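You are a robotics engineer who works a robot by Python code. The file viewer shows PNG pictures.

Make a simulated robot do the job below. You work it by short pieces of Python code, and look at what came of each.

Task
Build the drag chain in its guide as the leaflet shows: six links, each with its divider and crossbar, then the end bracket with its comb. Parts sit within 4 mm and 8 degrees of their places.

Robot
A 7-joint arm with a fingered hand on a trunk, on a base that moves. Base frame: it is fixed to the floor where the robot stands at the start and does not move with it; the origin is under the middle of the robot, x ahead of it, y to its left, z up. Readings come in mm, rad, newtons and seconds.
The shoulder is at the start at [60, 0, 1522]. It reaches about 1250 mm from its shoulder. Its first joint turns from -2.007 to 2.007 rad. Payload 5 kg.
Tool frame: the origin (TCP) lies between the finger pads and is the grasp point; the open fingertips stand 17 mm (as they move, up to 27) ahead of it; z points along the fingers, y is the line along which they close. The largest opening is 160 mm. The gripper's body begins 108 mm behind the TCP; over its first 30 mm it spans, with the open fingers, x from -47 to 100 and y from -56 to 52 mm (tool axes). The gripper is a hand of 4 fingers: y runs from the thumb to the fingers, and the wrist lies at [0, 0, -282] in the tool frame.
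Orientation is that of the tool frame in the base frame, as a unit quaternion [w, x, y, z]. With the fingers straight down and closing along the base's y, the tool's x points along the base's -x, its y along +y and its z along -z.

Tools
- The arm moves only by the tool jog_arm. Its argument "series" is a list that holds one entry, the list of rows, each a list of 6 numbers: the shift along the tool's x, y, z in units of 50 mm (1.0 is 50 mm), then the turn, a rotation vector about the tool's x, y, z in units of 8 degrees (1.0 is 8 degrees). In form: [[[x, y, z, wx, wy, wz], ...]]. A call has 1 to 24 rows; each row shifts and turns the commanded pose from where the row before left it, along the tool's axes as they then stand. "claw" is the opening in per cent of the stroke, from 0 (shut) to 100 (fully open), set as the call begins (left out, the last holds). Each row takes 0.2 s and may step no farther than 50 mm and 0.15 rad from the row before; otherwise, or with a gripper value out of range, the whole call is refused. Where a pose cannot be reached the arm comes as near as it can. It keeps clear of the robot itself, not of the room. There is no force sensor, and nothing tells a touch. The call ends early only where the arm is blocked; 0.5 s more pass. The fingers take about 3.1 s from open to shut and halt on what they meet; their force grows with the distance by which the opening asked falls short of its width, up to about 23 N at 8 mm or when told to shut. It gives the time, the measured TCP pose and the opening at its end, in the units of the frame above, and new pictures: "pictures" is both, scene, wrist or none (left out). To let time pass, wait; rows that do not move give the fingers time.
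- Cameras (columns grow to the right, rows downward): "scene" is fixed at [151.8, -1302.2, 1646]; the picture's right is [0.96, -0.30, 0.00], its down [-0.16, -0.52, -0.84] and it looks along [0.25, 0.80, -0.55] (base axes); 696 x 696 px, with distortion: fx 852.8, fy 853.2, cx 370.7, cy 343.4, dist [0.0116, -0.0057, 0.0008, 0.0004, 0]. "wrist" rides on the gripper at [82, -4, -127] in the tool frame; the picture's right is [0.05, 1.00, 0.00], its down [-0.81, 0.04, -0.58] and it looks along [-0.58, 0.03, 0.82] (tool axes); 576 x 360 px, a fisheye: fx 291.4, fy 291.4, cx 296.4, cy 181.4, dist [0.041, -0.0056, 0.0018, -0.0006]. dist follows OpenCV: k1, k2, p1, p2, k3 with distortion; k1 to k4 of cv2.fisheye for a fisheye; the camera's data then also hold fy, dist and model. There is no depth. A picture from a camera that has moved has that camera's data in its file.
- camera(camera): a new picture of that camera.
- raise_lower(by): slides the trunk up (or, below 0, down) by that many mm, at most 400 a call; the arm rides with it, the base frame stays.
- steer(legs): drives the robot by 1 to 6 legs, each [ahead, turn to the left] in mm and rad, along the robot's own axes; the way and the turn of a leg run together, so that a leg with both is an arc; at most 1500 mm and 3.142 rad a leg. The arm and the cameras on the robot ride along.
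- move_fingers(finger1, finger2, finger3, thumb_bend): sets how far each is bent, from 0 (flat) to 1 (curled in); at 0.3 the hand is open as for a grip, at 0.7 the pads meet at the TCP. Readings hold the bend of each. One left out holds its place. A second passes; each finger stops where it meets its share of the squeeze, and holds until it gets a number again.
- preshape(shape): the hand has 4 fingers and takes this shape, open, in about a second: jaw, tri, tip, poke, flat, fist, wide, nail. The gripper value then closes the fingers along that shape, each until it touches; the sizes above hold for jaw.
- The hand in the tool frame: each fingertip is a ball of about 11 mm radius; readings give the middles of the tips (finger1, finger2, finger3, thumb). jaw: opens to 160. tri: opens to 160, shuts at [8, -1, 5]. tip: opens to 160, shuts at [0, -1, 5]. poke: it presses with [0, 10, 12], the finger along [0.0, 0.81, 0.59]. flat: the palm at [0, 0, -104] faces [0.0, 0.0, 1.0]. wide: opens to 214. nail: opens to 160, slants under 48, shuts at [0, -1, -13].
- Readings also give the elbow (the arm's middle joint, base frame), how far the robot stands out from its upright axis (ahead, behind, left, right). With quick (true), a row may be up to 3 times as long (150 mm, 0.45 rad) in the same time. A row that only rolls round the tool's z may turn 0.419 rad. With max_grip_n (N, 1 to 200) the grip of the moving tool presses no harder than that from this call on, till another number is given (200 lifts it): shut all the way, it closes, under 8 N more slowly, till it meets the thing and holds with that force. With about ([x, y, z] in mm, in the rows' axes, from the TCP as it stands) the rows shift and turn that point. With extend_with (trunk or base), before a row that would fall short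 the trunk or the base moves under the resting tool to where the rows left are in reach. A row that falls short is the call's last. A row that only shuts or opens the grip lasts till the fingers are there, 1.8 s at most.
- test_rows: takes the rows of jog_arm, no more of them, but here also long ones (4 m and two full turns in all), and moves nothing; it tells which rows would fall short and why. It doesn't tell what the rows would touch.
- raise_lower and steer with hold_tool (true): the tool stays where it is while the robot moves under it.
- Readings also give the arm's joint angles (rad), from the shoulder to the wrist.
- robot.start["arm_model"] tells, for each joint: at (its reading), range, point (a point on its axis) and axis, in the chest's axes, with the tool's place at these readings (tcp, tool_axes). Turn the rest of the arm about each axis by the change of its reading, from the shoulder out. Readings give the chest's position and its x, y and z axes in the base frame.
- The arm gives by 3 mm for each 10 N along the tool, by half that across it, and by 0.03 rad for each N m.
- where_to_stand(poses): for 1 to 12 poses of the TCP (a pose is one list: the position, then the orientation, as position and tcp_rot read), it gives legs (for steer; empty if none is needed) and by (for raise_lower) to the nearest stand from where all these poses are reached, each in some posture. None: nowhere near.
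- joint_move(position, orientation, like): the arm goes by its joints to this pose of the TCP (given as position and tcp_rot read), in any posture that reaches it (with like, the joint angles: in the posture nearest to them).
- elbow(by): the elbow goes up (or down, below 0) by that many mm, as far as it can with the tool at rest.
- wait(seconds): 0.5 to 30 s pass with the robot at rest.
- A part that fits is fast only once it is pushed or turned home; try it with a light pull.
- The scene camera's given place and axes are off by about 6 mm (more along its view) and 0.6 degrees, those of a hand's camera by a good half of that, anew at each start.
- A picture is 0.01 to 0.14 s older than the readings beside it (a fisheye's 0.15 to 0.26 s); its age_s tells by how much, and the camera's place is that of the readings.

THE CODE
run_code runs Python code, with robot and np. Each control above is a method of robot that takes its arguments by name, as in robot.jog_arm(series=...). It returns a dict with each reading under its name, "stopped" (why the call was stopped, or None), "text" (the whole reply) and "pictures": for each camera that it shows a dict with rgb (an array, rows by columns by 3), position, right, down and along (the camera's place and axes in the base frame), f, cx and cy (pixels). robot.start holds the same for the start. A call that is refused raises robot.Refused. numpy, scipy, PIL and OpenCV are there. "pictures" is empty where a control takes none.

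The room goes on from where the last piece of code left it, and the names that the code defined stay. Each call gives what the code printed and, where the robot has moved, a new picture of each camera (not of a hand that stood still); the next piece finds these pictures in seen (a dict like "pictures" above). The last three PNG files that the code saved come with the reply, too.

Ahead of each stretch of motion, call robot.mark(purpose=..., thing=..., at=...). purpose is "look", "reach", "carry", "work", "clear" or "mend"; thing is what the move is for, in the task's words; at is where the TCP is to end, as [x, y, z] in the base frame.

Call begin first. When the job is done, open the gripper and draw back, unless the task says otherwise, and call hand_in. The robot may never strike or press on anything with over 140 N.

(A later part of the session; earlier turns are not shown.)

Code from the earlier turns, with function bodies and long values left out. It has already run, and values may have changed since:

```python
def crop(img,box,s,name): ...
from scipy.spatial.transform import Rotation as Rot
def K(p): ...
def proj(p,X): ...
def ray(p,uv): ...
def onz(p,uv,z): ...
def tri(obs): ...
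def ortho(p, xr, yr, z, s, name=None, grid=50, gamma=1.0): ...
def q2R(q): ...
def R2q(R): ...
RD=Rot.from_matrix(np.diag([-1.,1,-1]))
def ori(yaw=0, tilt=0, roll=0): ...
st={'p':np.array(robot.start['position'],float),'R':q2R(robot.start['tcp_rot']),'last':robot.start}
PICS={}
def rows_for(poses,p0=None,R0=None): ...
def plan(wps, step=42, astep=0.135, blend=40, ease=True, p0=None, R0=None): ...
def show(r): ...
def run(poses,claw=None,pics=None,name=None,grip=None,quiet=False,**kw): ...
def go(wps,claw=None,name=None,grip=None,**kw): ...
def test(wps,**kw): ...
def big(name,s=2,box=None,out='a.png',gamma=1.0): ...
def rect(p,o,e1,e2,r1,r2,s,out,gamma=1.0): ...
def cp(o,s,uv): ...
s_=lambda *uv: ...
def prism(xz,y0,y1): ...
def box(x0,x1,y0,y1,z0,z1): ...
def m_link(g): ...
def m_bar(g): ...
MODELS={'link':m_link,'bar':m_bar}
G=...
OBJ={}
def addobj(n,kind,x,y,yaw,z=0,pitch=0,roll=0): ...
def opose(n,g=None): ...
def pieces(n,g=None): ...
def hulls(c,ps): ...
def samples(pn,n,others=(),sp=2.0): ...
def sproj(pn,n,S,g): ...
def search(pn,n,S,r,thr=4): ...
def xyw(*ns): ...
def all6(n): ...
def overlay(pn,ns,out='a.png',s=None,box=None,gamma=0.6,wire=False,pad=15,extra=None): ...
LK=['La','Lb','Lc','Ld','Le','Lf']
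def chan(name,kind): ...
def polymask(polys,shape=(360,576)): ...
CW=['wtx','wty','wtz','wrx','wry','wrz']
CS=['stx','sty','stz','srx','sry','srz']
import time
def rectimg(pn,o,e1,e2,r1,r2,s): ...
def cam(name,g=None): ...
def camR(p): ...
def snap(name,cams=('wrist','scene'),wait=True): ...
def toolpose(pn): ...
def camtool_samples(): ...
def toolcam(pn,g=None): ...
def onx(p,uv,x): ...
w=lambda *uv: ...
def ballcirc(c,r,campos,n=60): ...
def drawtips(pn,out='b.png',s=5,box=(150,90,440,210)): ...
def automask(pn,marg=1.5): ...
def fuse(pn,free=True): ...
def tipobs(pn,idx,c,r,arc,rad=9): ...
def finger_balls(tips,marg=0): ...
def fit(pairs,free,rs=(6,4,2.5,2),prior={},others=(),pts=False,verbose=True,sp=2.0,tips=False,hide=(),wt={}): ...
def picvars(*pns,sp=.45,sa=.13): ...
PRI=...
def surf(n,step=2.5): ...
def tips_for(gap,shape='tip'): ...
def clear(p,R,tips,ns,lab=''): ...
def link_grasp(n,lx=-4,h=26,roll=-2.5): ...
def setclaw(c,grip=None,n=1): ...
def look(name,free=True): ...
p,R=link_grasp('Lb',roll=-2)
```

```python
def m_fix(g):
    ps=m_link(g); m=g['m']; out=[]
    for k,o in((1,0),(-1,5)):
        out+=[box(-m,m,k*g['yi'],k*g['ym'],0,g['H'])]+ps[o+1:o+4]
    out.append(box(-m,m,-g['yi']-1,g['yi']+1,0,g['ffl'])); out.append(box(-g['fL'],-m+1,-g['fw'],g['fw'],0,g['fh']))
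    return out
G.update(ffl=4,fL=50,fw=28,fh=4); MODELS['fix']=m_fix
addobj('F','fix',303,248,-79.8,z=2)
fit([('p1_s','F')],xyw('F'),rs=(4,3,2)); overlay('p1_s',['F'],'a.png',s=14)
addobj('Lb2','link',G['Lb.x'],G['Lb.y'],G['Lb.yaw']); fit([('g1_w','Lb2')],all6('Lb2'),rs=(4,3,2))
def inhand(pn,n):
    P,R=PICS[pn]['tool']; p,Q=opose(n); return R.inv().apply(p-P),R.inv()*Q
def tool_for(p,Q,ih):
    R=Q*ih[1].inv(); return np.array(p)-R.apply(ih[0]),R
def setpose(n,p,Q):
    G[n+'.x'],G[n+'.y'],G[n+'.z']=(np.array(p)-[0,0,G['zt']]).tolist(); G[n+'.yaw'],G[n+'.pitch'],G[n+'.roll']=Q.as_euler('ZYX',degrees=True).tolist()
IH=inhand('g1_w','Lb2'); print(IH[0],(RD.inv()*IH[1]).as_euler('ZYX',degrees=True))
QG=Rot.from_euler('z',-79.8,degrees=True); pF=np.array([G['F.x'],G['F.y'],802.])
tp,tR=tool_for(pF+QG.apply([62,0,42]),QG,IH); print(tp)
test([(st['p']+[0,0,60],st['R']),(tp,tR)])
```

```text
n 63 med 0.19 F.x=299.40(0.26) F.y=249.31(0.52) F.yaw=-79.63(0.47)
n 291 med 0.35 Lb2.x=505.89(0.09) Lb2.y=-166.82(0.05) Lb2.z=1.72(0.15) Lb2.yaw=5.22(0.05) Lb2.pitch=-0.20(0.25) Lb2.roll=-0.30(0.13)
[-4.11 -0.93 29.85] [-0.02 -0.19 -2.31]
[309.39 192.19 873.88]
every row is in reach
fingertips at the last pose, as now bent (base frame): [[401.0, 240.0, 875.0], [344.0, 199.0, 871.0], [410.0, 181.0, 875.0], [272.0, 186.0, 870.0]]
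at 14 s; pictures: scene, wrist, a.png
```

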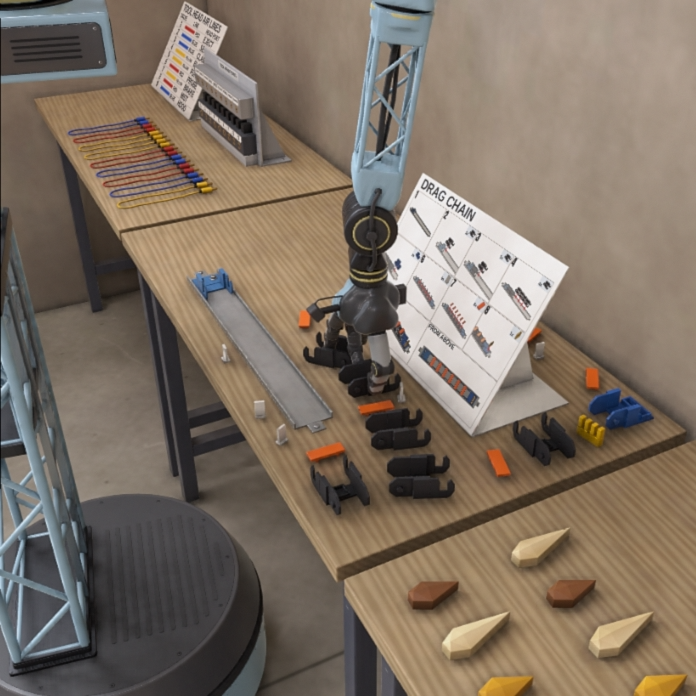

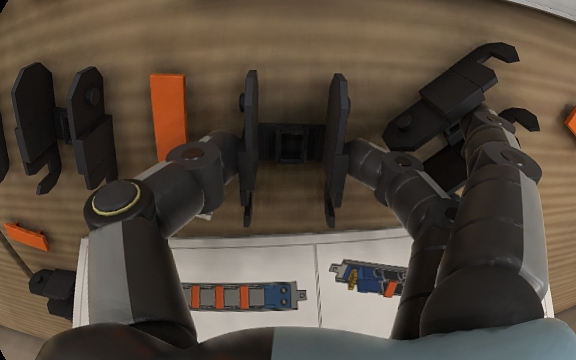

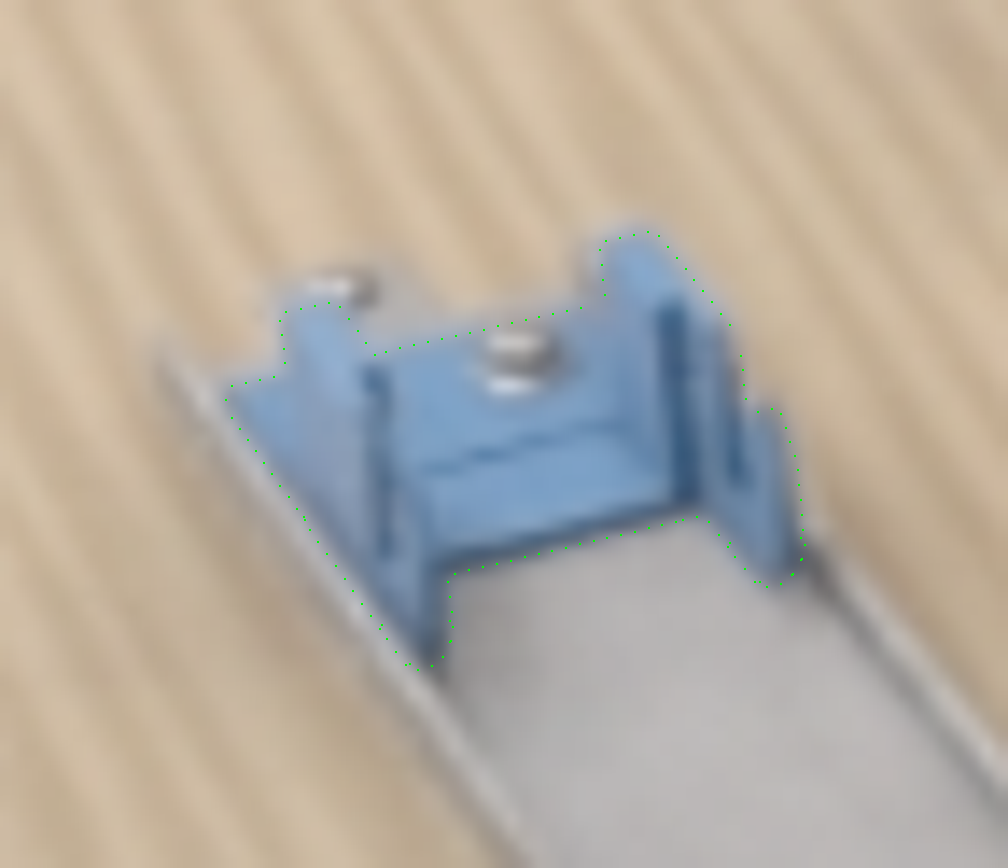

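```python
robot.mark(purpose='carry',thing='link 1',at=(tp-[0,0,42]).tolist())
go([(st['p']+[0,0,75],st['R']),(tp+[0,0,12],tR),(tp,tR)],blend=25)
look('h1'); show(st['last']); print(st['last']['fingertips'])
def held(n,pn,ih,kind='link'):
    P,R=PICS[pn]['tool']; OBJ[n]=kind; setpose(n,P+R.apply(ih[0]),R*ih[1])
held('L1','h1_w',IH)
overlay('h1_w',['L1','F'],'a.png',pad=30)
big('h1_w',6,(205,0,385,240),'b.png',0.6)
```

```text
t 17.1 pos [309.8 194.5 875.7] err [0.41 2.31 1.82] rot err(deg, base) [ 0.18 -0.05  0.33] gap 50.5 stopped None
t 17.6 pos [309.7 194.5 875.6] err [0.31 2.31 1.72] rot err(deg, base) [ 0.33 -0.04  0.49] gap 50.5 stopped None
[[30.2, 94.8, 5.4], [0.1, 35.2, 5.7], [-29.7, 94.1, 4.4], [-0.2, -36.9, 3.6]]
at 18 s; pictures: scene, wrist, a.png, b.png
```

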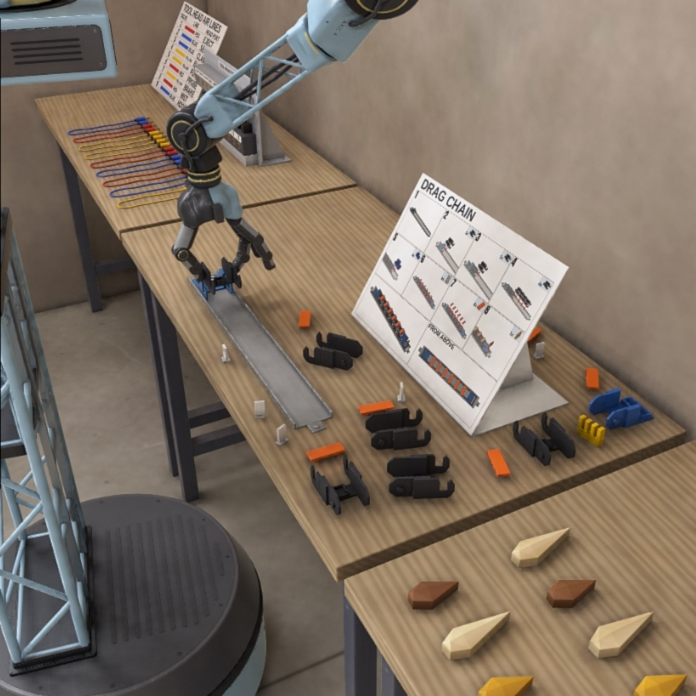

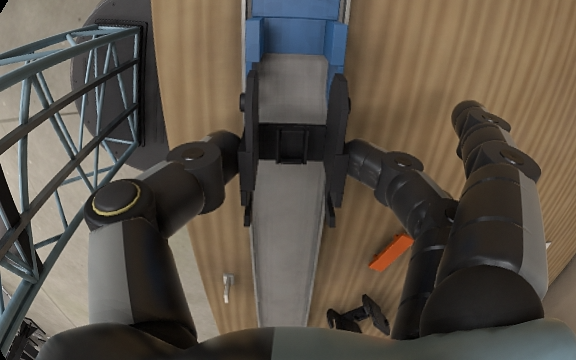

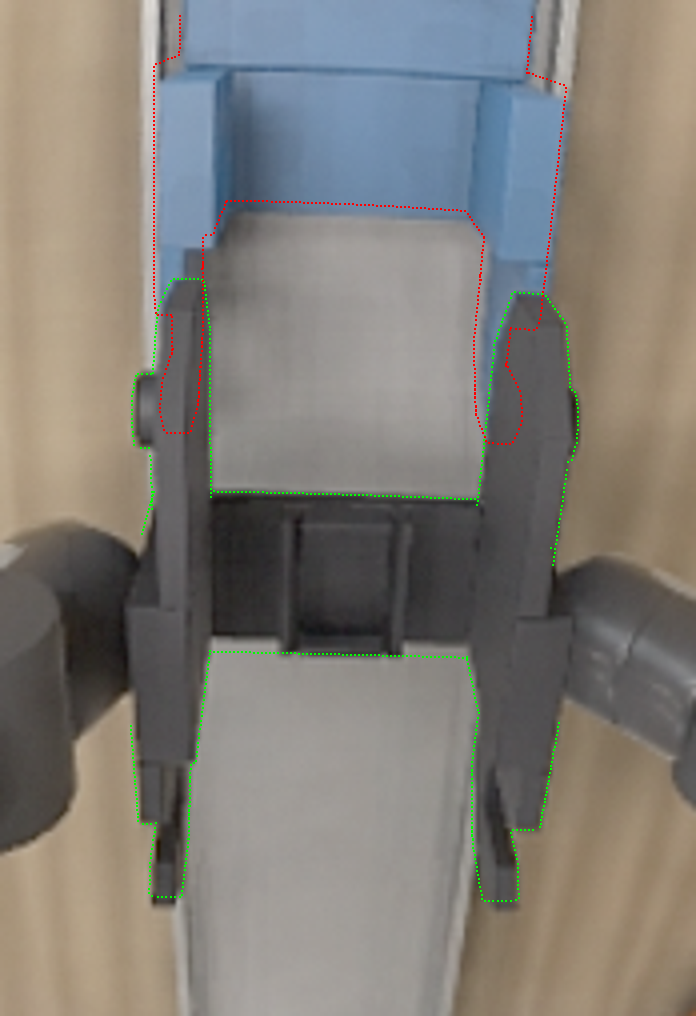

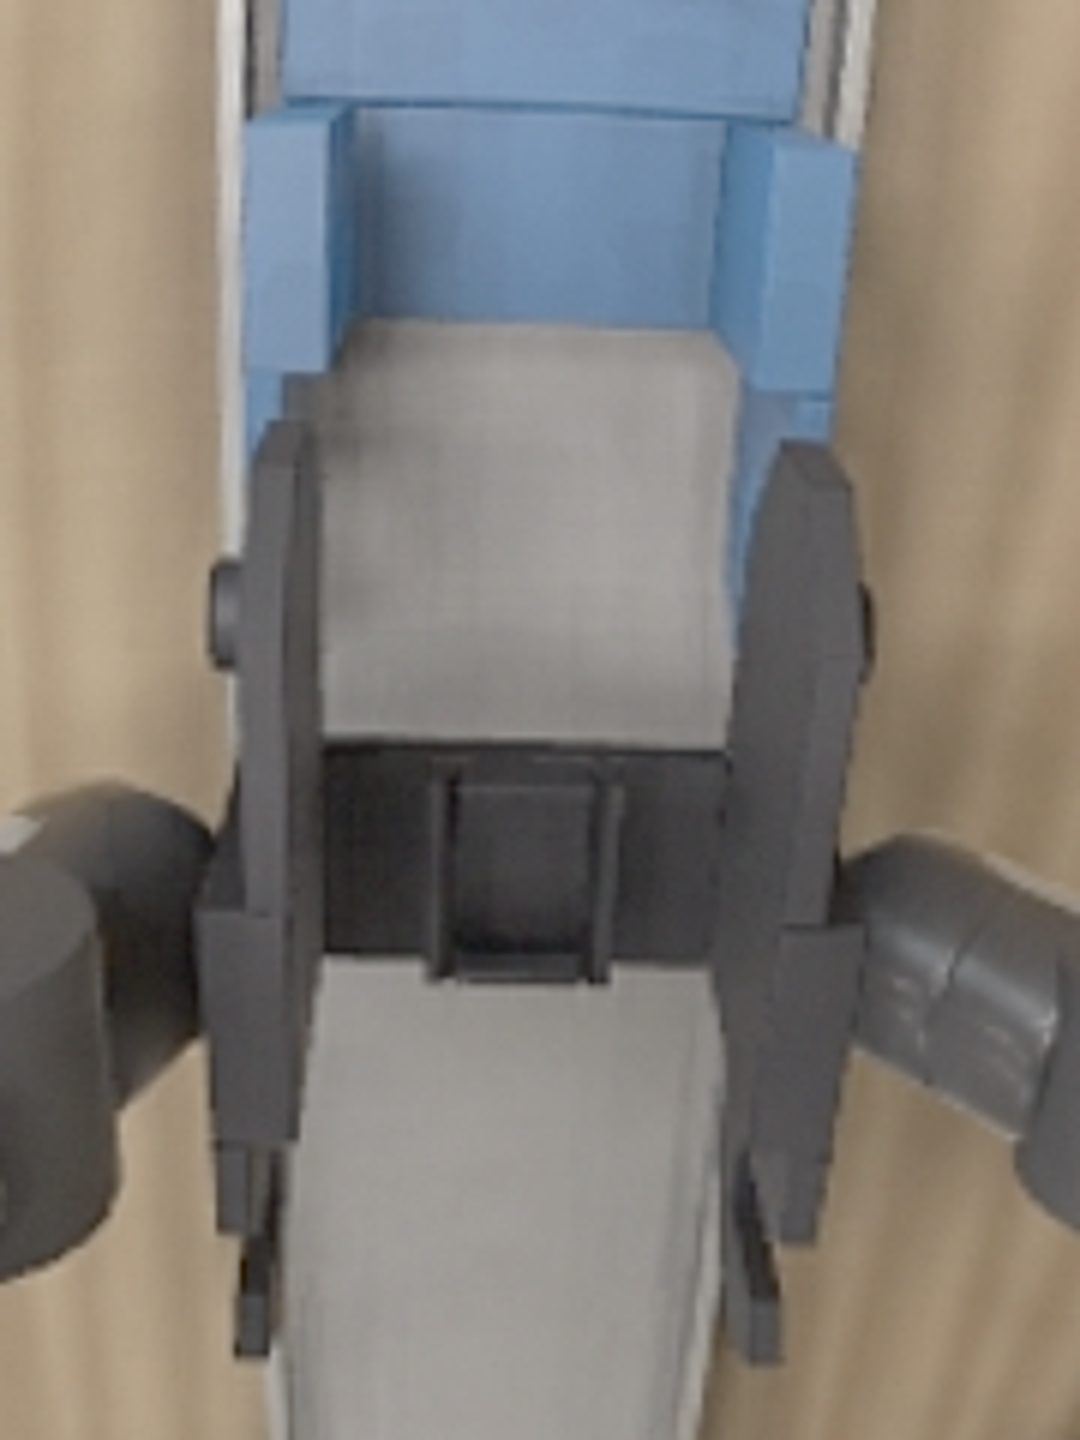

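```python
def m_link(g):
    P=g['P']/2;H=g['H'];R=g['R'];c=g['c'];m=g['m'];s=g['s'];sb=g['sb'];yi=g['yi'];ym=g['ym'];yn=g['yn'];yo=g['yo'];ht=g['ht'];pr=g['pr'];ch=g['ch'];e0=g['e0'];e1=g['e1'];cz=g['cz']
    out=[]
    for k in(1,-1):
        out.append(prism([(-P-R,e0+cz),(-P-R+c,e0),(-m+1,e0),(-m+1,e1),(-P-R+c,e1),(-P-R,e1-cz)],k*yi,k*ym))
        out.append(prism([(m-1,e0),(P-s,e0),(P-s,e1-ch),(P-s-ch,e1),(m-1,e1)],k*yn,k*yo))
        out.append(prism([(P-s-1,e0),(P+R-c,e0),(P+R-c+5,sb-2),(P+R-c+5,sb),(P-s-1,sb)],k*yn,k*yo))
        out.append(prism([(P+s,sb-2),(P+R-c,e0),(P+R,e0+cz),(P+R,e1-cz),(P+g['hx'],ht),(P+s,ht-g['hc'])],k*yn,k*yo))
        out.append(prism([(-P+pr*np.cos(a),g['ph']+pr*np.sin(a)) for a in np.arange(12)*np.pi/6],k*(ym-1),k*g['yp']))
        out.append(box(-m,m,k*yi,k*yo,0,H))
    out.append(box(-m,m,-yi-1,yi+1,0,g['fl']))
    out.append(box(-g['sl'],g['sl'],-g['sw'],g['sw'],0,g['sh']))
    return out
def m_fix(g):
    ps=m_link(g); m=g['m']; out=[]
    for o in(0,6): out+=ps[o+1:o+4]+[ps[o+5]]
    out.append(box(-m,m,-g['yi']-1,g['yi']+1,0,g['fl'])); out.append(box(-g['fL'],-m+1,-g['fw'],g['fw'],0,g['fh']))
    return out
MODELS['link']=m_link; MODELS['fix']=m_fix
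G.update(yn=24.2,ym=23.9,e0=1,e1=33,cz=9.4,hx=10,ph=17,sl=12,sw=8.5,sh=7.5,fl=3.5,H=34.2,P=62,R=15.8)
SH=['P','H','R','c','cz','m','s','sb','yi','ym','yn','yo','ht','hx','hc','pr','ph','yp','e0','e1','fl','sh','sw','ch']
OTH={}
_samples=samples
def samples(pn,n,others=(),sp=2.0): return _samples(pn,n,tuple(others)+tuple(OTH.get((pn,n),())),sp)
OTH[('h1_w','F')]=('L1',); OTH[('g1_w','Lb2')]=()
fit([('h1_w','L1')],all6('L1'),rs=(4,3,2)); fit([('h1_w','F')],xyw('F'),rs=(6,4,3,2))
PAIRS=[('l3_s',n) for n in LK]+[('l1_w',n) for n in('Lc','Ld','Le','Lf')]+[('s0_w',n) for n in('La','Ld','Le','Lf')]+[('p1_w',n) for n in('La','Lb','Lc','Ld')]+[('g1_w','Lc'),('g1_w','Lb2'),('h1_w','L1'),('h1_w','F'),('p1_s','F')]
pp={**picvars('s0_w','p1_w','g1_w','h1_w',sp=.6),**picvars('l1_w',sp=8,sa=1)}
t=time.time()
fit(PAIRS,xyw(*LK)+xyw('F')+['F.z','fw']+all6('L1')+all6('Lb2')+CW+CS+['zt']+SH+list(pp),rs=(2.5,2),prior={**PRI,**pp,**{k:2. for k in SH},'F.z':(2,1.)},sp=3,tips=True,hide=('_w.a',))
print(time.time()-t)
overlay('h1_w',['L1','F'],'a.png',pad=20); overlay('p1_w',['La'],'b.png',wire=True)
```

```text
n 322 med 0.29 L1.x=310.86(0.05) L1.y=190.15(0.09) L1.z=45.25(0.17) L1.yaw=-79.56(0.05) L1.pitch=1.52(0.24) L1.roll=-0.09(0.14)
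n 149 med 0.41 F.x=300.40(0.07) F.y=247.34(0.07) F.yaw=-79.03(0.14)
n 2382 med 0.18 La.x=478.75(0.53) La.y=-51.08(0.59) La.yaw=133.03(0.14) Lb.x=506.39(0.54) Lb.y=-167.38(0.51) Lb.yaw=4.97(0.12) Lc.x=507.79(0.60) Lc.y=-312.88(0.52) Lc.yaw=-5.69(0.12) Ld.x=504.13(0.69) Ld.y=-425.59(0.58) Ld.yaw=-14.09(0.15) Le.x=389.12(0.63) Le.y=-410.92(0.60) Le.yaw=98.87(0.15) Lf.x=716.87(0.94) Lf.y=-401.26(0.73) Lf.yaw=96.77(0.24) F.x=300.43(0.66) F.y=247.25(0.76) F.yaw=-79.40(0.22) F.z=3.09(0.56) fw=27.90(0.16) L1.x=310.90(0.64) L1.y=189.91(0.72) L1.z=43.92(0.64) L1.yaw=-79.63(0.17) L1.pitch=1.03(0.36) L1.roll=0.12(0.19) Lb2.x=505.83(0.57) Lb2.y=-166.83(0.54) Lb2.z=1.24(0.41) Lb2.yaw=5.09(0.14) Lb2.pitch=0.60(0.35) Lb2.roll=-0.48(0.18) wtx=2.54(0.40) wty=3.59(0.37) wtz=0.78(0.52) wrx=0.21(0.11) wry=-0.01(0.09) wrz=-0.04(0.09) stx=4.13(2.10) sty=-6.26(1.93) stz=-0.69(2.16) srx=-0.25(0.07) sry=-0.06(0.08) srz=0.21(0.08) zt=800.32(0.75) P=61.75(0.20) H=34.92(0.17) R=15.65(0.12) c=9.86(0.17) cz=10.87(0.20) m=11.97(0.06) s=5.75(0.08) sb=12.06(0.23) yi=19.98(0.05) ym=23.69(0.06) yn=24.38(0.06) yo=28.05(0.05) ht=32.26(0.36) hx=10.73(0.31) hc=4.86(0.86) pr=4.88(0.14) ph=16.76(0.45) yp=27.85(0.11) e0=-0.11(0.14) e1=35.24(0.17) fl=3.31(0.25) sh=7.33(0.19) sw=9.59(0.22) ch=3.34(0.22) s0_w.dx=-0.04(0.56) s0_w.dy=0.09(0.56) s0_w.dz=0.10(0.57) p1_w.dx=0.18(0.44) p1_w.dy=0.02(0.44) p1_w.dz=0.68(0.41) g1_w.dx=0.22(0.45) g1_w.dy=0.25(0.44) g1_w.dz=0.02(0.45) h1_w.dx=-0.17(0.54) h1_w.dy=-0.15(0.58) h1_w.dz=-0.79(0.50) l1_w.dx=-0.64(0.75) l1_w.dy=-1.60(1.14) l1_w.dz=0.45(0.77)
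8.851125478744507
at 18 s; pictures: a.png, b.png
```

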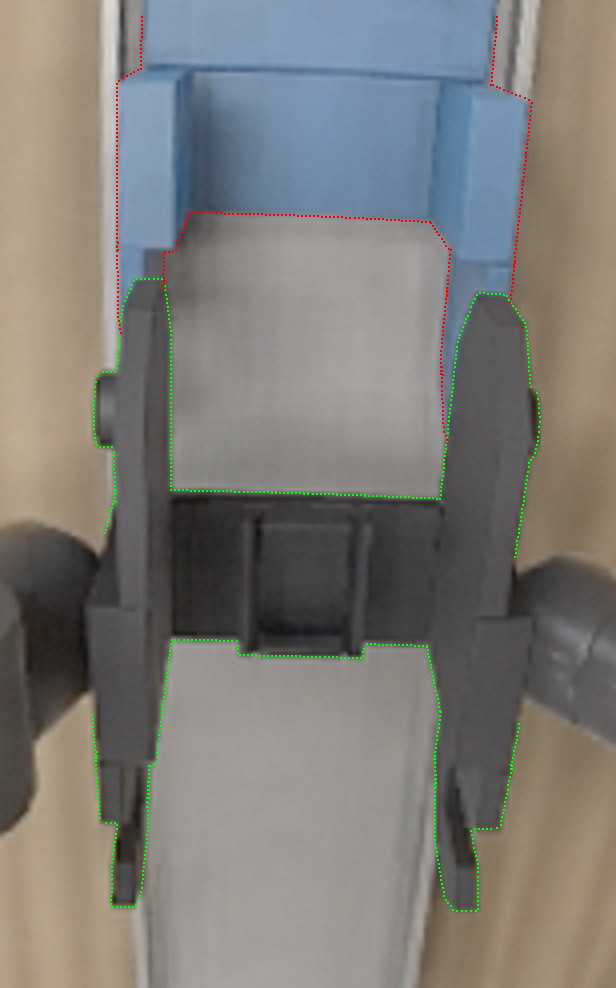

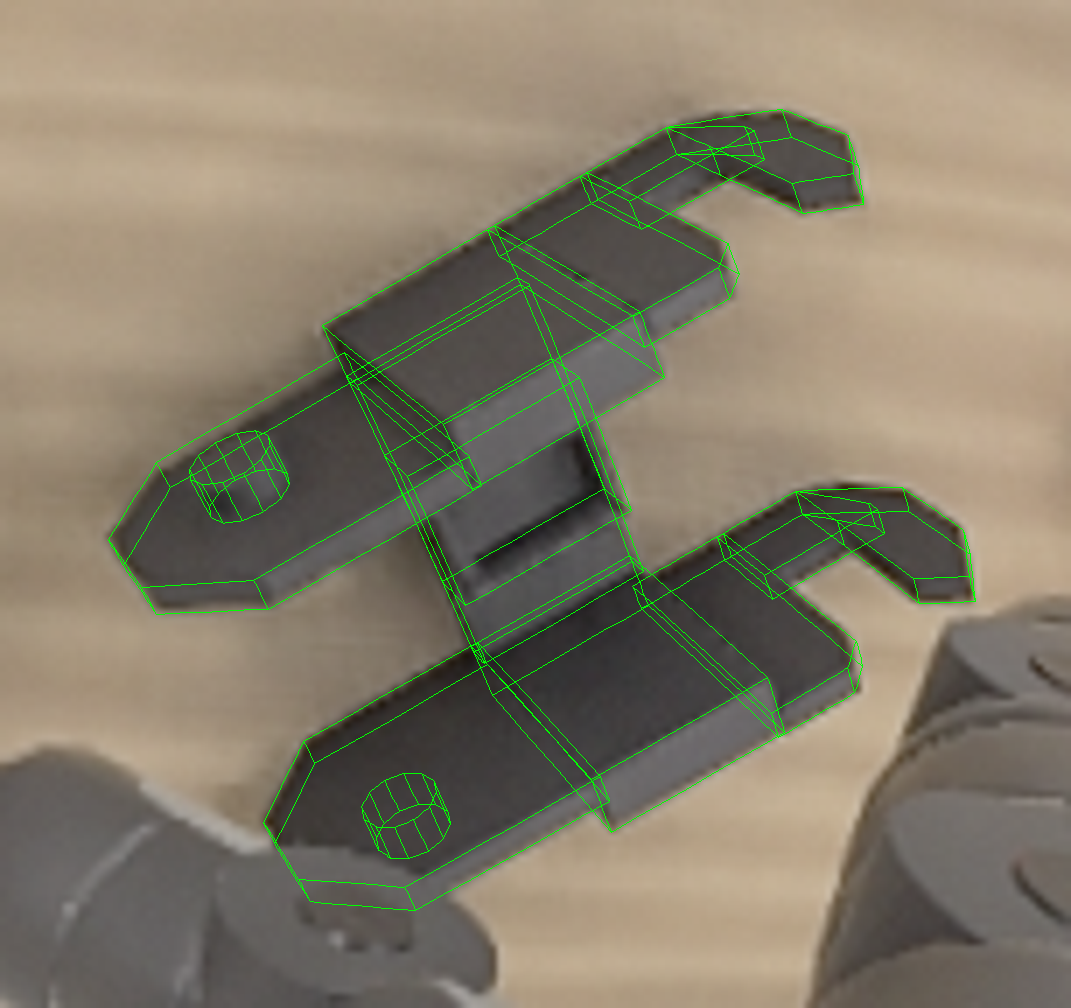

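```python
G.update(P=62.,H=35.,e0=0.,e1=35.1,ph=17.3)
GY=-79.5; QG=Rot.from_euler('z',GY,degrees=True)
def rel(n,ref):
    p,Q=opose(n); p0,Q0=opose(ref); Q0=QG
    return Q0.inv().apply(p-p0),(Q0.inv()*Q).as_euler('ZYX',degrees=True)
def cmd_for(n,p,Q):
    # command that brings held object n (as measured at the present command) to pose p,Q
    p0,Q0=opose(n); D=Q*Q0.inv(); return np.array(p)+D.apply(st['p']-p0),D*st['R']
fit([('h1_w','L1')],all6('L1'),rs=(2,2)); fit([('h1_w','F')],xyw('F'),rs=(2,2))
print(rel('L1','F')); IH=inhand('h1_w','L1'); print(IH[0],(RD.inv()*IH[1]).as_euler('ZYX',degrees=True))
pF=opose('F')[0]
p,R=cmd_for('L1',pF+QG.apply([62,0,35.5]),QG)
go([(p,R)],step=8)
look('h2'); held('L1','h2_w',IH); OTH[('h2_w','F2')]=('L1',); addobj('F2','fix',G['F.x'],G['F.y'],G['F.yaw'],z=G['F.z'])
fit([('h2_w','L1')],all6('L1'),rs=(3,2,2)); fit([('h2_w','F2')],xyw('F2'),rs=(4,2,2))
print(rel('L1','F2'))
overlay('h2_w',['L1','F2'],'a.png',pad=20)
```

```text
n 337 med 0.22 L1.x=310.91(0.05) L1.y=189.87(0.08) L1.z=43.83(0.14) L1.yaw=-79.61(0.05) L1.pitch=1.04(0.22) L1.roll=0.12(0.11)
n 145 med 0.26 F.x=300.44(0.05) F.y=247.22(0.07) F.yaw=-79.45(0.13)
(array([58.29, -0.15, 40.74]), array([-0.11,  1.04,  0.12]))
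[-4.06 -0.84 30.61] [-0.17  0.55 -2.26]
t 18.3 pos [311.1 190.6 870.1] err [0.93 1.49 1.51] rot err(deg, base) [0.08 0.08 0.1 ] gap 50.5 stopped None
n 334 med 0.21 L1.x=312.01(0.05) L1.y=185.93(0.09) L1.z=39.32(0.14) L1.yaw=-79.71(0.05) L1.pitch=-0.22(0.22) L1.roll=-0.15(0.12)
n 144 med 0.23 F2.x=300.90(0.05) F2.y=247.18(0.07) F2.yaw=-79.68(0.13)
(array([62.26, -0.24, 36.23]), array([-0.21, -0.22, -0.15]))
at 19 s; pictures: scene, wrist, a.png
```

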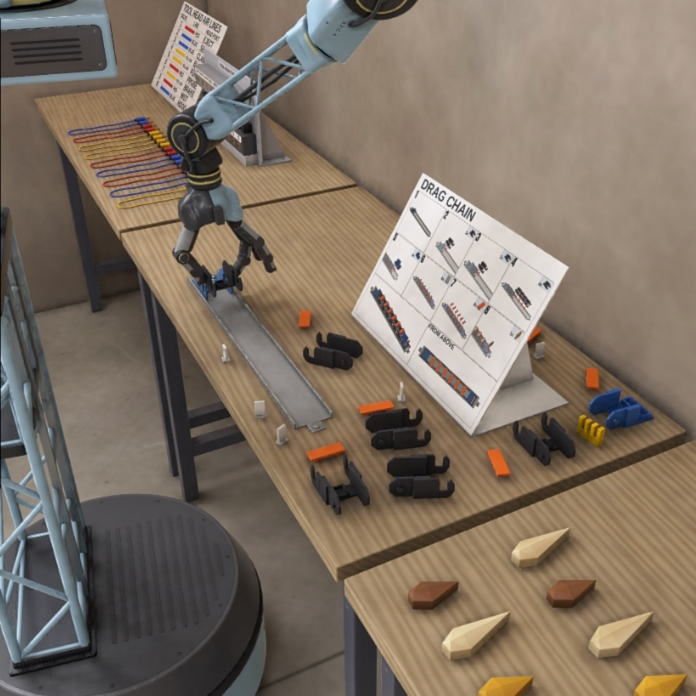

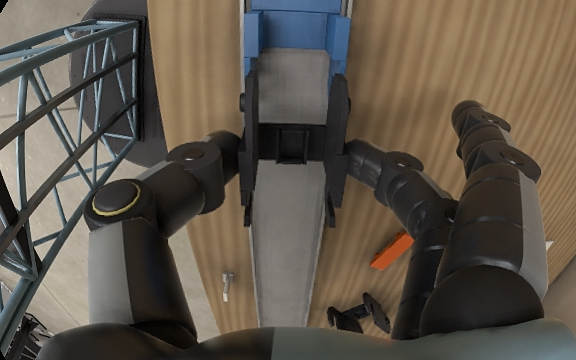

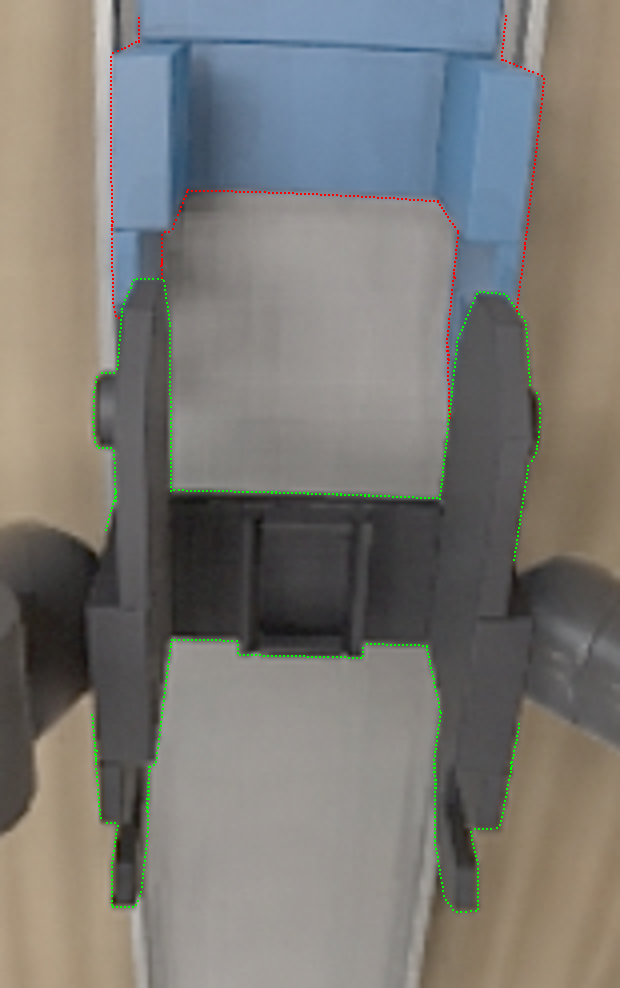

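```python
_chan=chan
def chan(name,kind):
    a=PICS[name]['rgb'].astype(float)
    if kind=='fix': return a[...,2]-a[...,0]
    return _chan(name,kind)
fit([('h2_w','F2')],xyw('F2'),rs=(2,2)); print(rel('L1','F2'))
pF=opose('F2')[0]
p,R=cmd_for('L1',pF+QG.apply([62,0,9]),QG)
go([(p,R)],step=7)
look('h3'); held('L1','h3_w',IH); OTH[('h3_w','F2')]=('L1',); OTH[('h3_w','L1')]=('F2',)
fit([('h3_w','L1')],all6('L1'),rs=(3,2,2)); fit([('h3_w','F2')],xyw('F2'),rs=(4,2,2))
print(rel('L1','F2')); ih=inhand('h3_w','L1'); print(ih[0],(RD.inv()*ih[1]).as_euler('ZYX',degrees=True))
overlay('h3_w',['L1','F2'],'a.png',pad=20)
```

```text
n 153 med 0.33 F2.x=300.68(0.05) F2.y=247.35(0.07) F2.yaw=-79.79(0.15)
(array([62.46, -0.05, 36.23]), array([-0.21, -0.22, -0.15]))
t 20.2 pos [309.7 190.2 843.7] err [-0.37  0.76  2.33] rot err(deg, base) [-0.17  0.19 -0.1 ] gap 50.5 stopped None
n 282 med 0.21 L1.x=311.00(0.05) L1.y=185.93(0.11) L1.z=12.45(0.18) L1.yaw=-79.64(0.06) L1.pitch=-0.10(0.32) L1.roll=-0.27(0.14)
n 166 med 0.34 F2.x=299.72(0.04) F2.y=247.24(0.06) F2.yaw=-79.25(0.11)
(array([62.33, -0.08,  9.36]), array([-0.14, -0.1 , -0.27]))
[-3.65 -0.76 29.7 ] [-0.14  0.57 -2.47]
at 21 s; pictures: scene, wrist, a.png
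```

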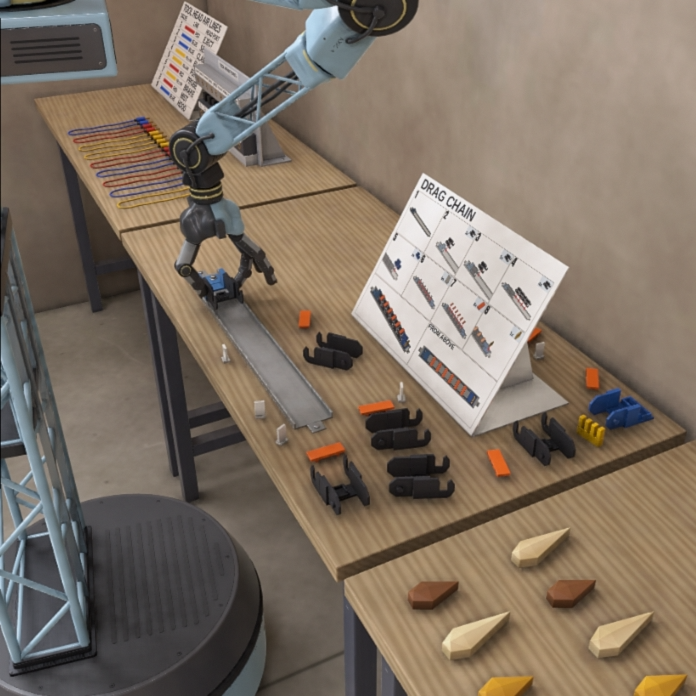

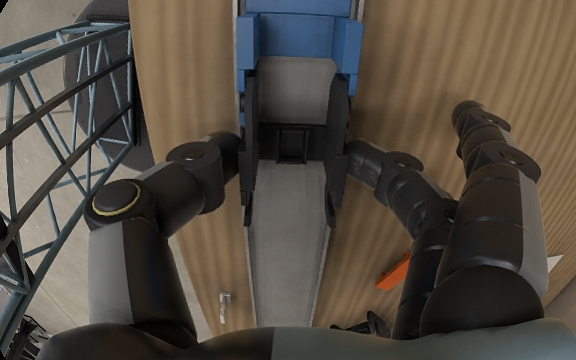

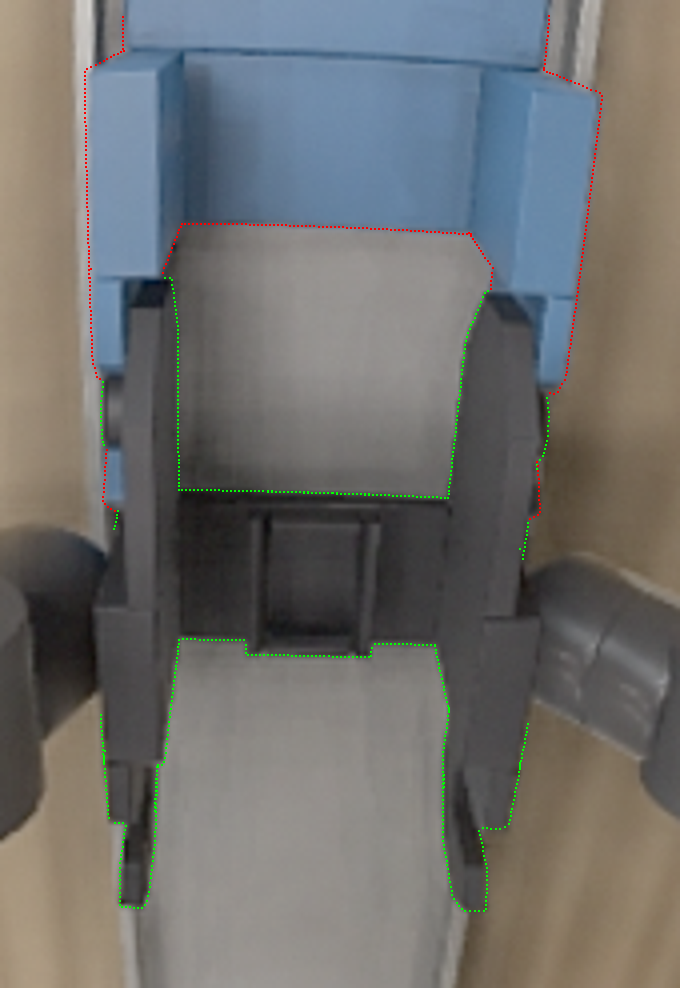

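```python
robot.mark(purpose='work',thing='link 1',at=(st['p']-[0,0,10]).tolist())
z0=st['p'].copy()
go([(z0-[0,0,16.5],st['R'])],step=4)
look('h4',free=False); show(st['last']); print(st['last']['fingertips'])
held('L1','h4_w',IH); OTH[('h4_w','F2')]=('L1',); OTH[('h4_w','L1')]=('F2',)
fit([('h4_w','L1')],all6('L1'),rs=(6,3,2,2)); fit([('h4_w','F2')],xyw('F2')+['F2.z'],rs=(4,2,2))
print(rel('L1','F2')); ih=inhand('h4_w','L1'); print(ih[0],(RD.inv()*ih[1]).as_euler('ZYX',degrees=True))
overlay('h4_w',['L1','F2'],'a.png',pad=20)
```

```text
t 22.2 pos [308.5 190.2 832.1] err [-1.57  0.76  7.23] rot err(deg, base) [-0.01  0.2  -0.01] gap 50.7 stopped None
t 22.7 pos [308.4 190.2 832.1] err [-1.67  0.76  7.23] rot err(deg, base) [-0.01  0.2  -0.01] gap 50.7 stopped None
[[30.2, 94.8, 5.4], [-0.2, 34.5, 4.8], [-29.7, 94.1, 4.4], [-0.2, -36.9, 3.6]]
n 274 med 0.21 L1.x=310.15(0.05) L1.y=185.61(0.12) L1.z=2.50(0.19) L1.yaw=-79.70(0.07) L1.pitch=0.17(0.30) L1.roll=-0.30(0.15)
n 176 med 0.18 F2.x=299.21(0.03) F2.y=246.86(0.05) F2.yaw=-79.39(0.09) F2.z=2.17(0.12)
(array([62.22, -0.4 ,  0.33]), array([-0.2 ,  0.17, -0.3 ]))
[-3.97 -0.41 29.17] [-0.25  0.81 -2.47]
at 23 s; pictures: scene, wrist, a.png
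```

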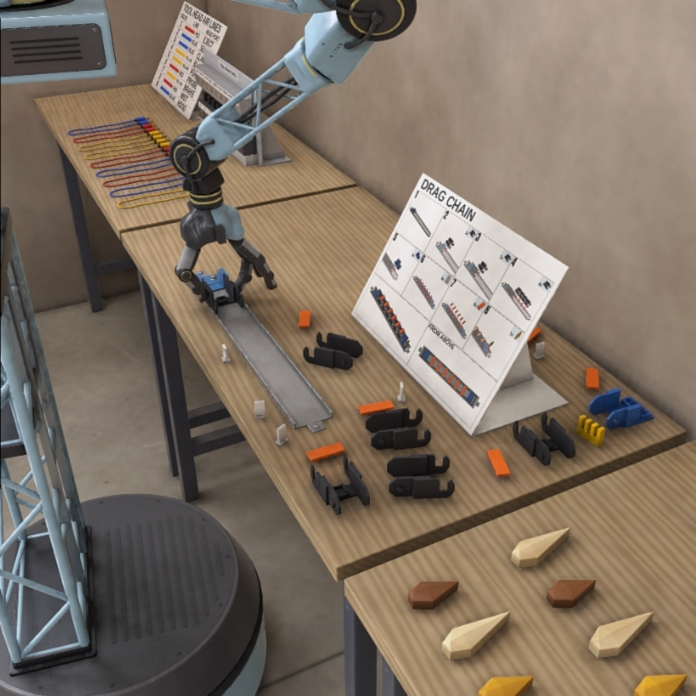

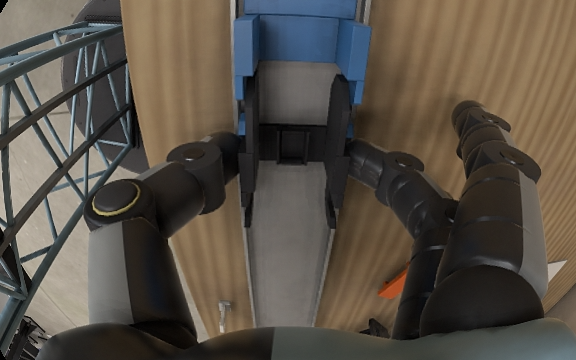

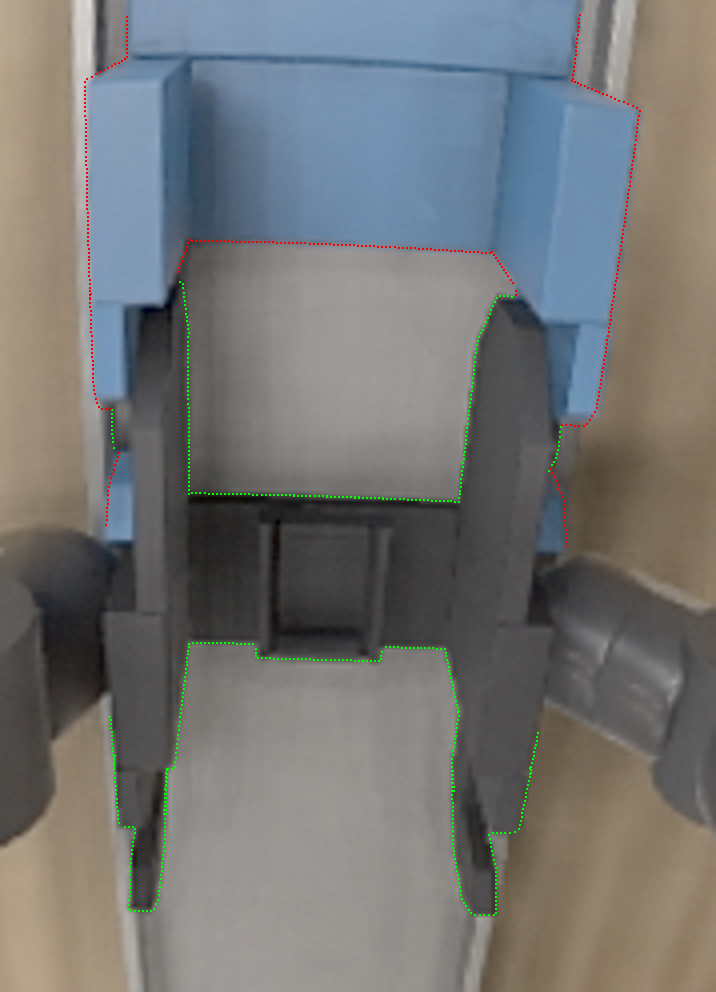

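```python
go([(st['p']+[0,0,8.3],st['R'])],step=4)
look('h5',free=False); show(st['last']); print(st['last']['fingertips'])
OTH[('h5_w','F2')]=('L1',); OTH[('h5_w','L1')]=('F2',)
fit([('h5_w','L1')],all6('L1'),rs=(6,3,2,2)); fit([('h5_w','F2')],xyw('F2')+['F2.z'],rs=(4,2,2))
print(rel('L1','F2')); ih=inhand('h5_w','L1'); print(ih[0],(RD.inv()*ih[1]).as_euler('ZYX',degrees=True))
overlay('h5_w',['L1','F2'],'a.png',pad=20)
```

```text
t 23.9 pos [311.  191.1 835.6] err [0.93 1.66 2.43] rot err(deg, base) [-0.17  0.19 -0.1 ] gap 50.5 stopped None
t 24.4 pos [311.  191.1 835.6] err [0.93 1.66 2.43] rot err(deg, base) [-0.17  0.19 -0.1 ] gap 50.5 stopped None
[[30.2, 94.8, 5.4], [-0.4, 35.1, 6.7], [-29.7, 94.1, 4.4], [-0.2, -36.9, 3.6]]
n 269 med 0.2 L1.x=312.06(0.05) L1.y=186.65(0.12) L1.z=5.35(0.19) L1.yaw=-79.74(0.07) L1.pitch=-0.54(0.33) L1.roll=-0.51(0.15)
n 178 med 0.16 F2.x=300.97(0.03) F2.y=247.75(0.05) F2.yaw=-79.36(0.09) F2.z=3.32(0.13)
(array([62.1 , -0.23,  2.03]), array([-0.24, -0.54, -0.51]))
[-3.92 -0.6  29.86] [-0.22  0.17 -2.73]
at 24 s; pictures: scene, wrist, a.png
```

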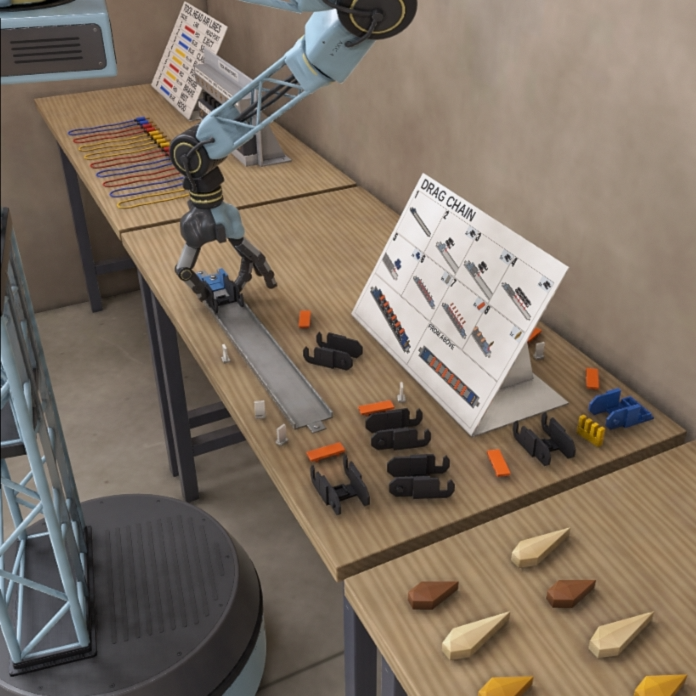

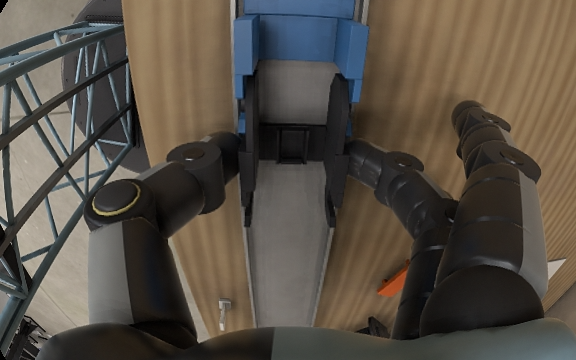

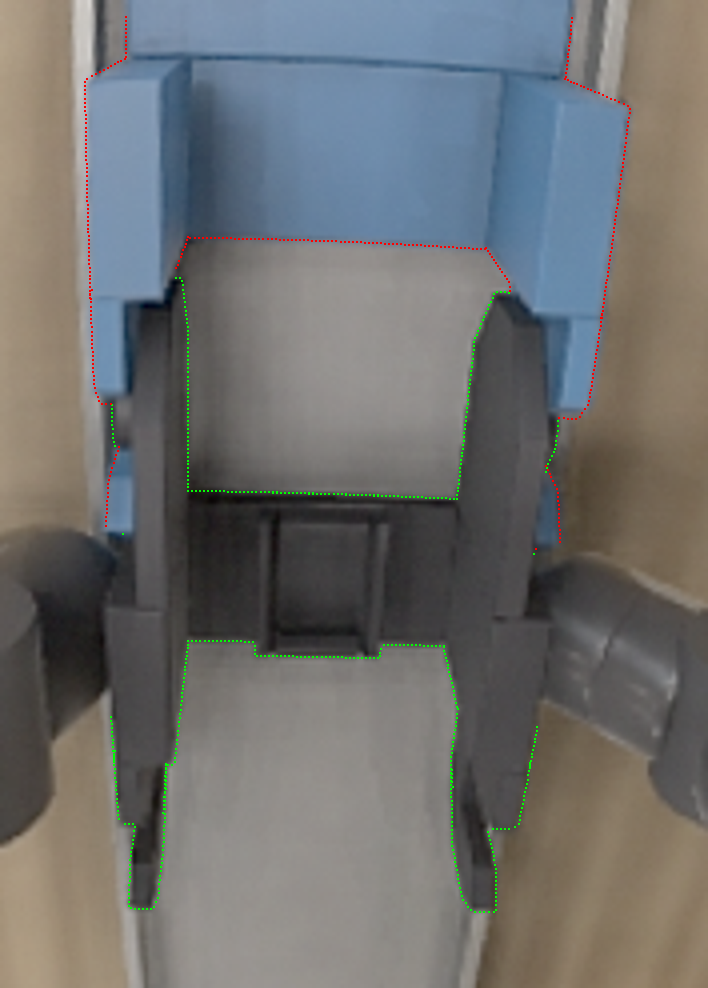

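```python
def meas(pn,n,ref,ih=None,refz=True,verbose=False):
    OTH[(pn,ref)]=(n,); OTH[(pn,n)]=(ref,)
    if ih is not None: held(n,pn,ih,OBJ[n])
    fit([(pn,n)],all6(n),rs=(5,3,2,2),verbose=verbose); fit([(pn,ref)],xyw(ref)+([ref+'.z'] if refz else []),rs=(5,3,2,2),verbose=verbose)
    i2=inhand(pn,n); print('rel',*rel(n,ref),'inhand',i2[0],(RD.inv()*i2[1]).as_euler('ZYX',degrees=True),'ref',opose(ref)[0],round(G[ref+'.yaw'],2)); return i2
go([(st['p']+[0,0,3],st['R'])],step=3)
look('h6',free=False); show(st['last']); print(st['last']['fingertips'])
meas('h6_w','L1','F2',IH)
overlay('h6_w',['L1','F2'],'a.png',pad=20)
```

```text
t 24.9 pos [309.2 190.2 837.3] err [-0.87  0.76  1.13] rot err(deg, base) [-0.01  0.2  -0.1 ] gap 50.5 stopped None
t 25.4 pos [309.2 190.1 837.1] err [-0.87  0.66  0.93] rot err(deg, base) [-0.01  0.2  -0.01] gap 50.5 stopped None
[[30.2, 94.8, 5.4], [-0.4, 35.1, 6.7], [-29.7, 94.1, 4.4], [-0.2, -36.9, 3.6]]
rel [62.2  -0.66  5.02] [-0.03  0.34 -0.55] inhand [-3.58 -0.62 29.75] [-0.13  1.01 -2.73] ref [300.24 247.36 802.64] -79.35
at 25 s; pictures: scene, wrist, a.png
```

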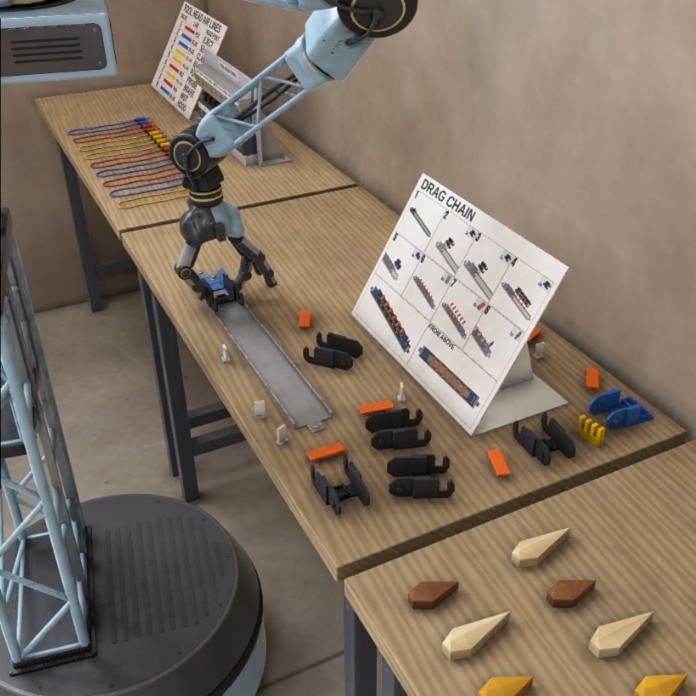

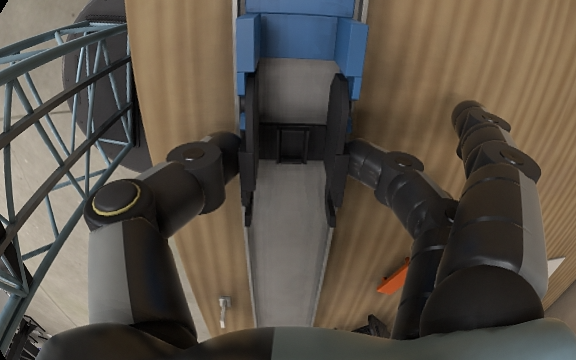

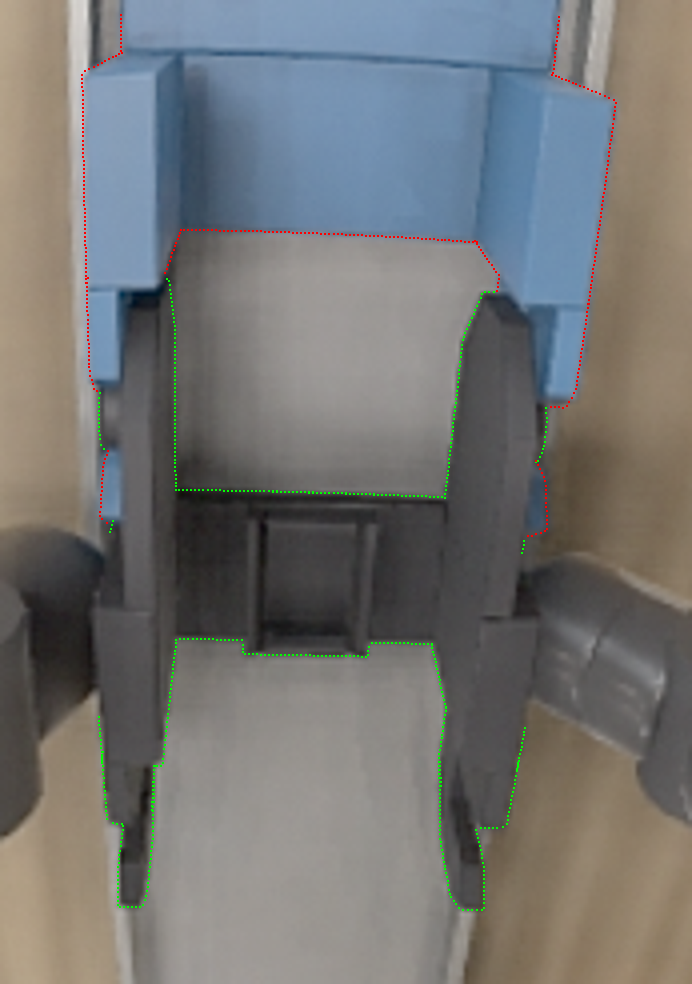

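```python
pF=opose('F2')[0]
ph,Rh=cmd_for('L1',pF+QG.apply([62,0,0]),QG*Rot.from_euler('ZYX',[0,0.3,-0.3],degrees=True)); print(ph,st['p'])
ph[:2]=0.5*(ph[:2]+st['p'][:2])
robot.mark(purpose='work',thing='link 1',at=ph.tolist())
go([(ph+[0,0,23],Rh)],step=9)
run(plan([(ph+[0,0,3],Rh)],step=9,ease=False)+plan([(ph-[0,0,11],Rh)],step=4,p0=ph+[0,0,3],R0=Rh,ease=False))
look('h7',free=False); show(st['last']); print(st['last']['fingertips'])
meas('h7_w','L1','F2',IH)
overlay('h7_w',['L1','F2'],'a.png',pad=20)
```

```text
[310.55 189.75 831.14] [310.07 189.44 836.17]
t 26.3 pos [310.8 191.3 855.8] err [0.49 1.7  1.66] rot err(deg, base) [-0.17  0.44 -0.04] gap 50.5 stopped None
t 28.2 pos [310.2 190.1 830.3] err [-0.11  0.5  10.16] rot err(deg, base) [ 0.    0.3  -0.04] gap 51.5 stopped None
t 28.7 pos [310.  190.1 830.2] err [-0.31  0.5  10.06] rot err(deg, base) [ 0.    0.3  -0.04] gap 51.6 stopped None
[[30.2, 94.8, 5.4], [-0.7, 36.1, 6.0], [-29.7, 94.1, 4.4], [-0.5, -35.8, 2.4]]
rel [62.    0.61  0.6 ] [-0.2  -0.1  -0.12] inhand [-4.01  0.5  27.89] [-0.25  0.52 -2.5 ] ref [300.55 246.92 802.27] -79.43
at 29 s; pictures: scene, wrist, a.png
```

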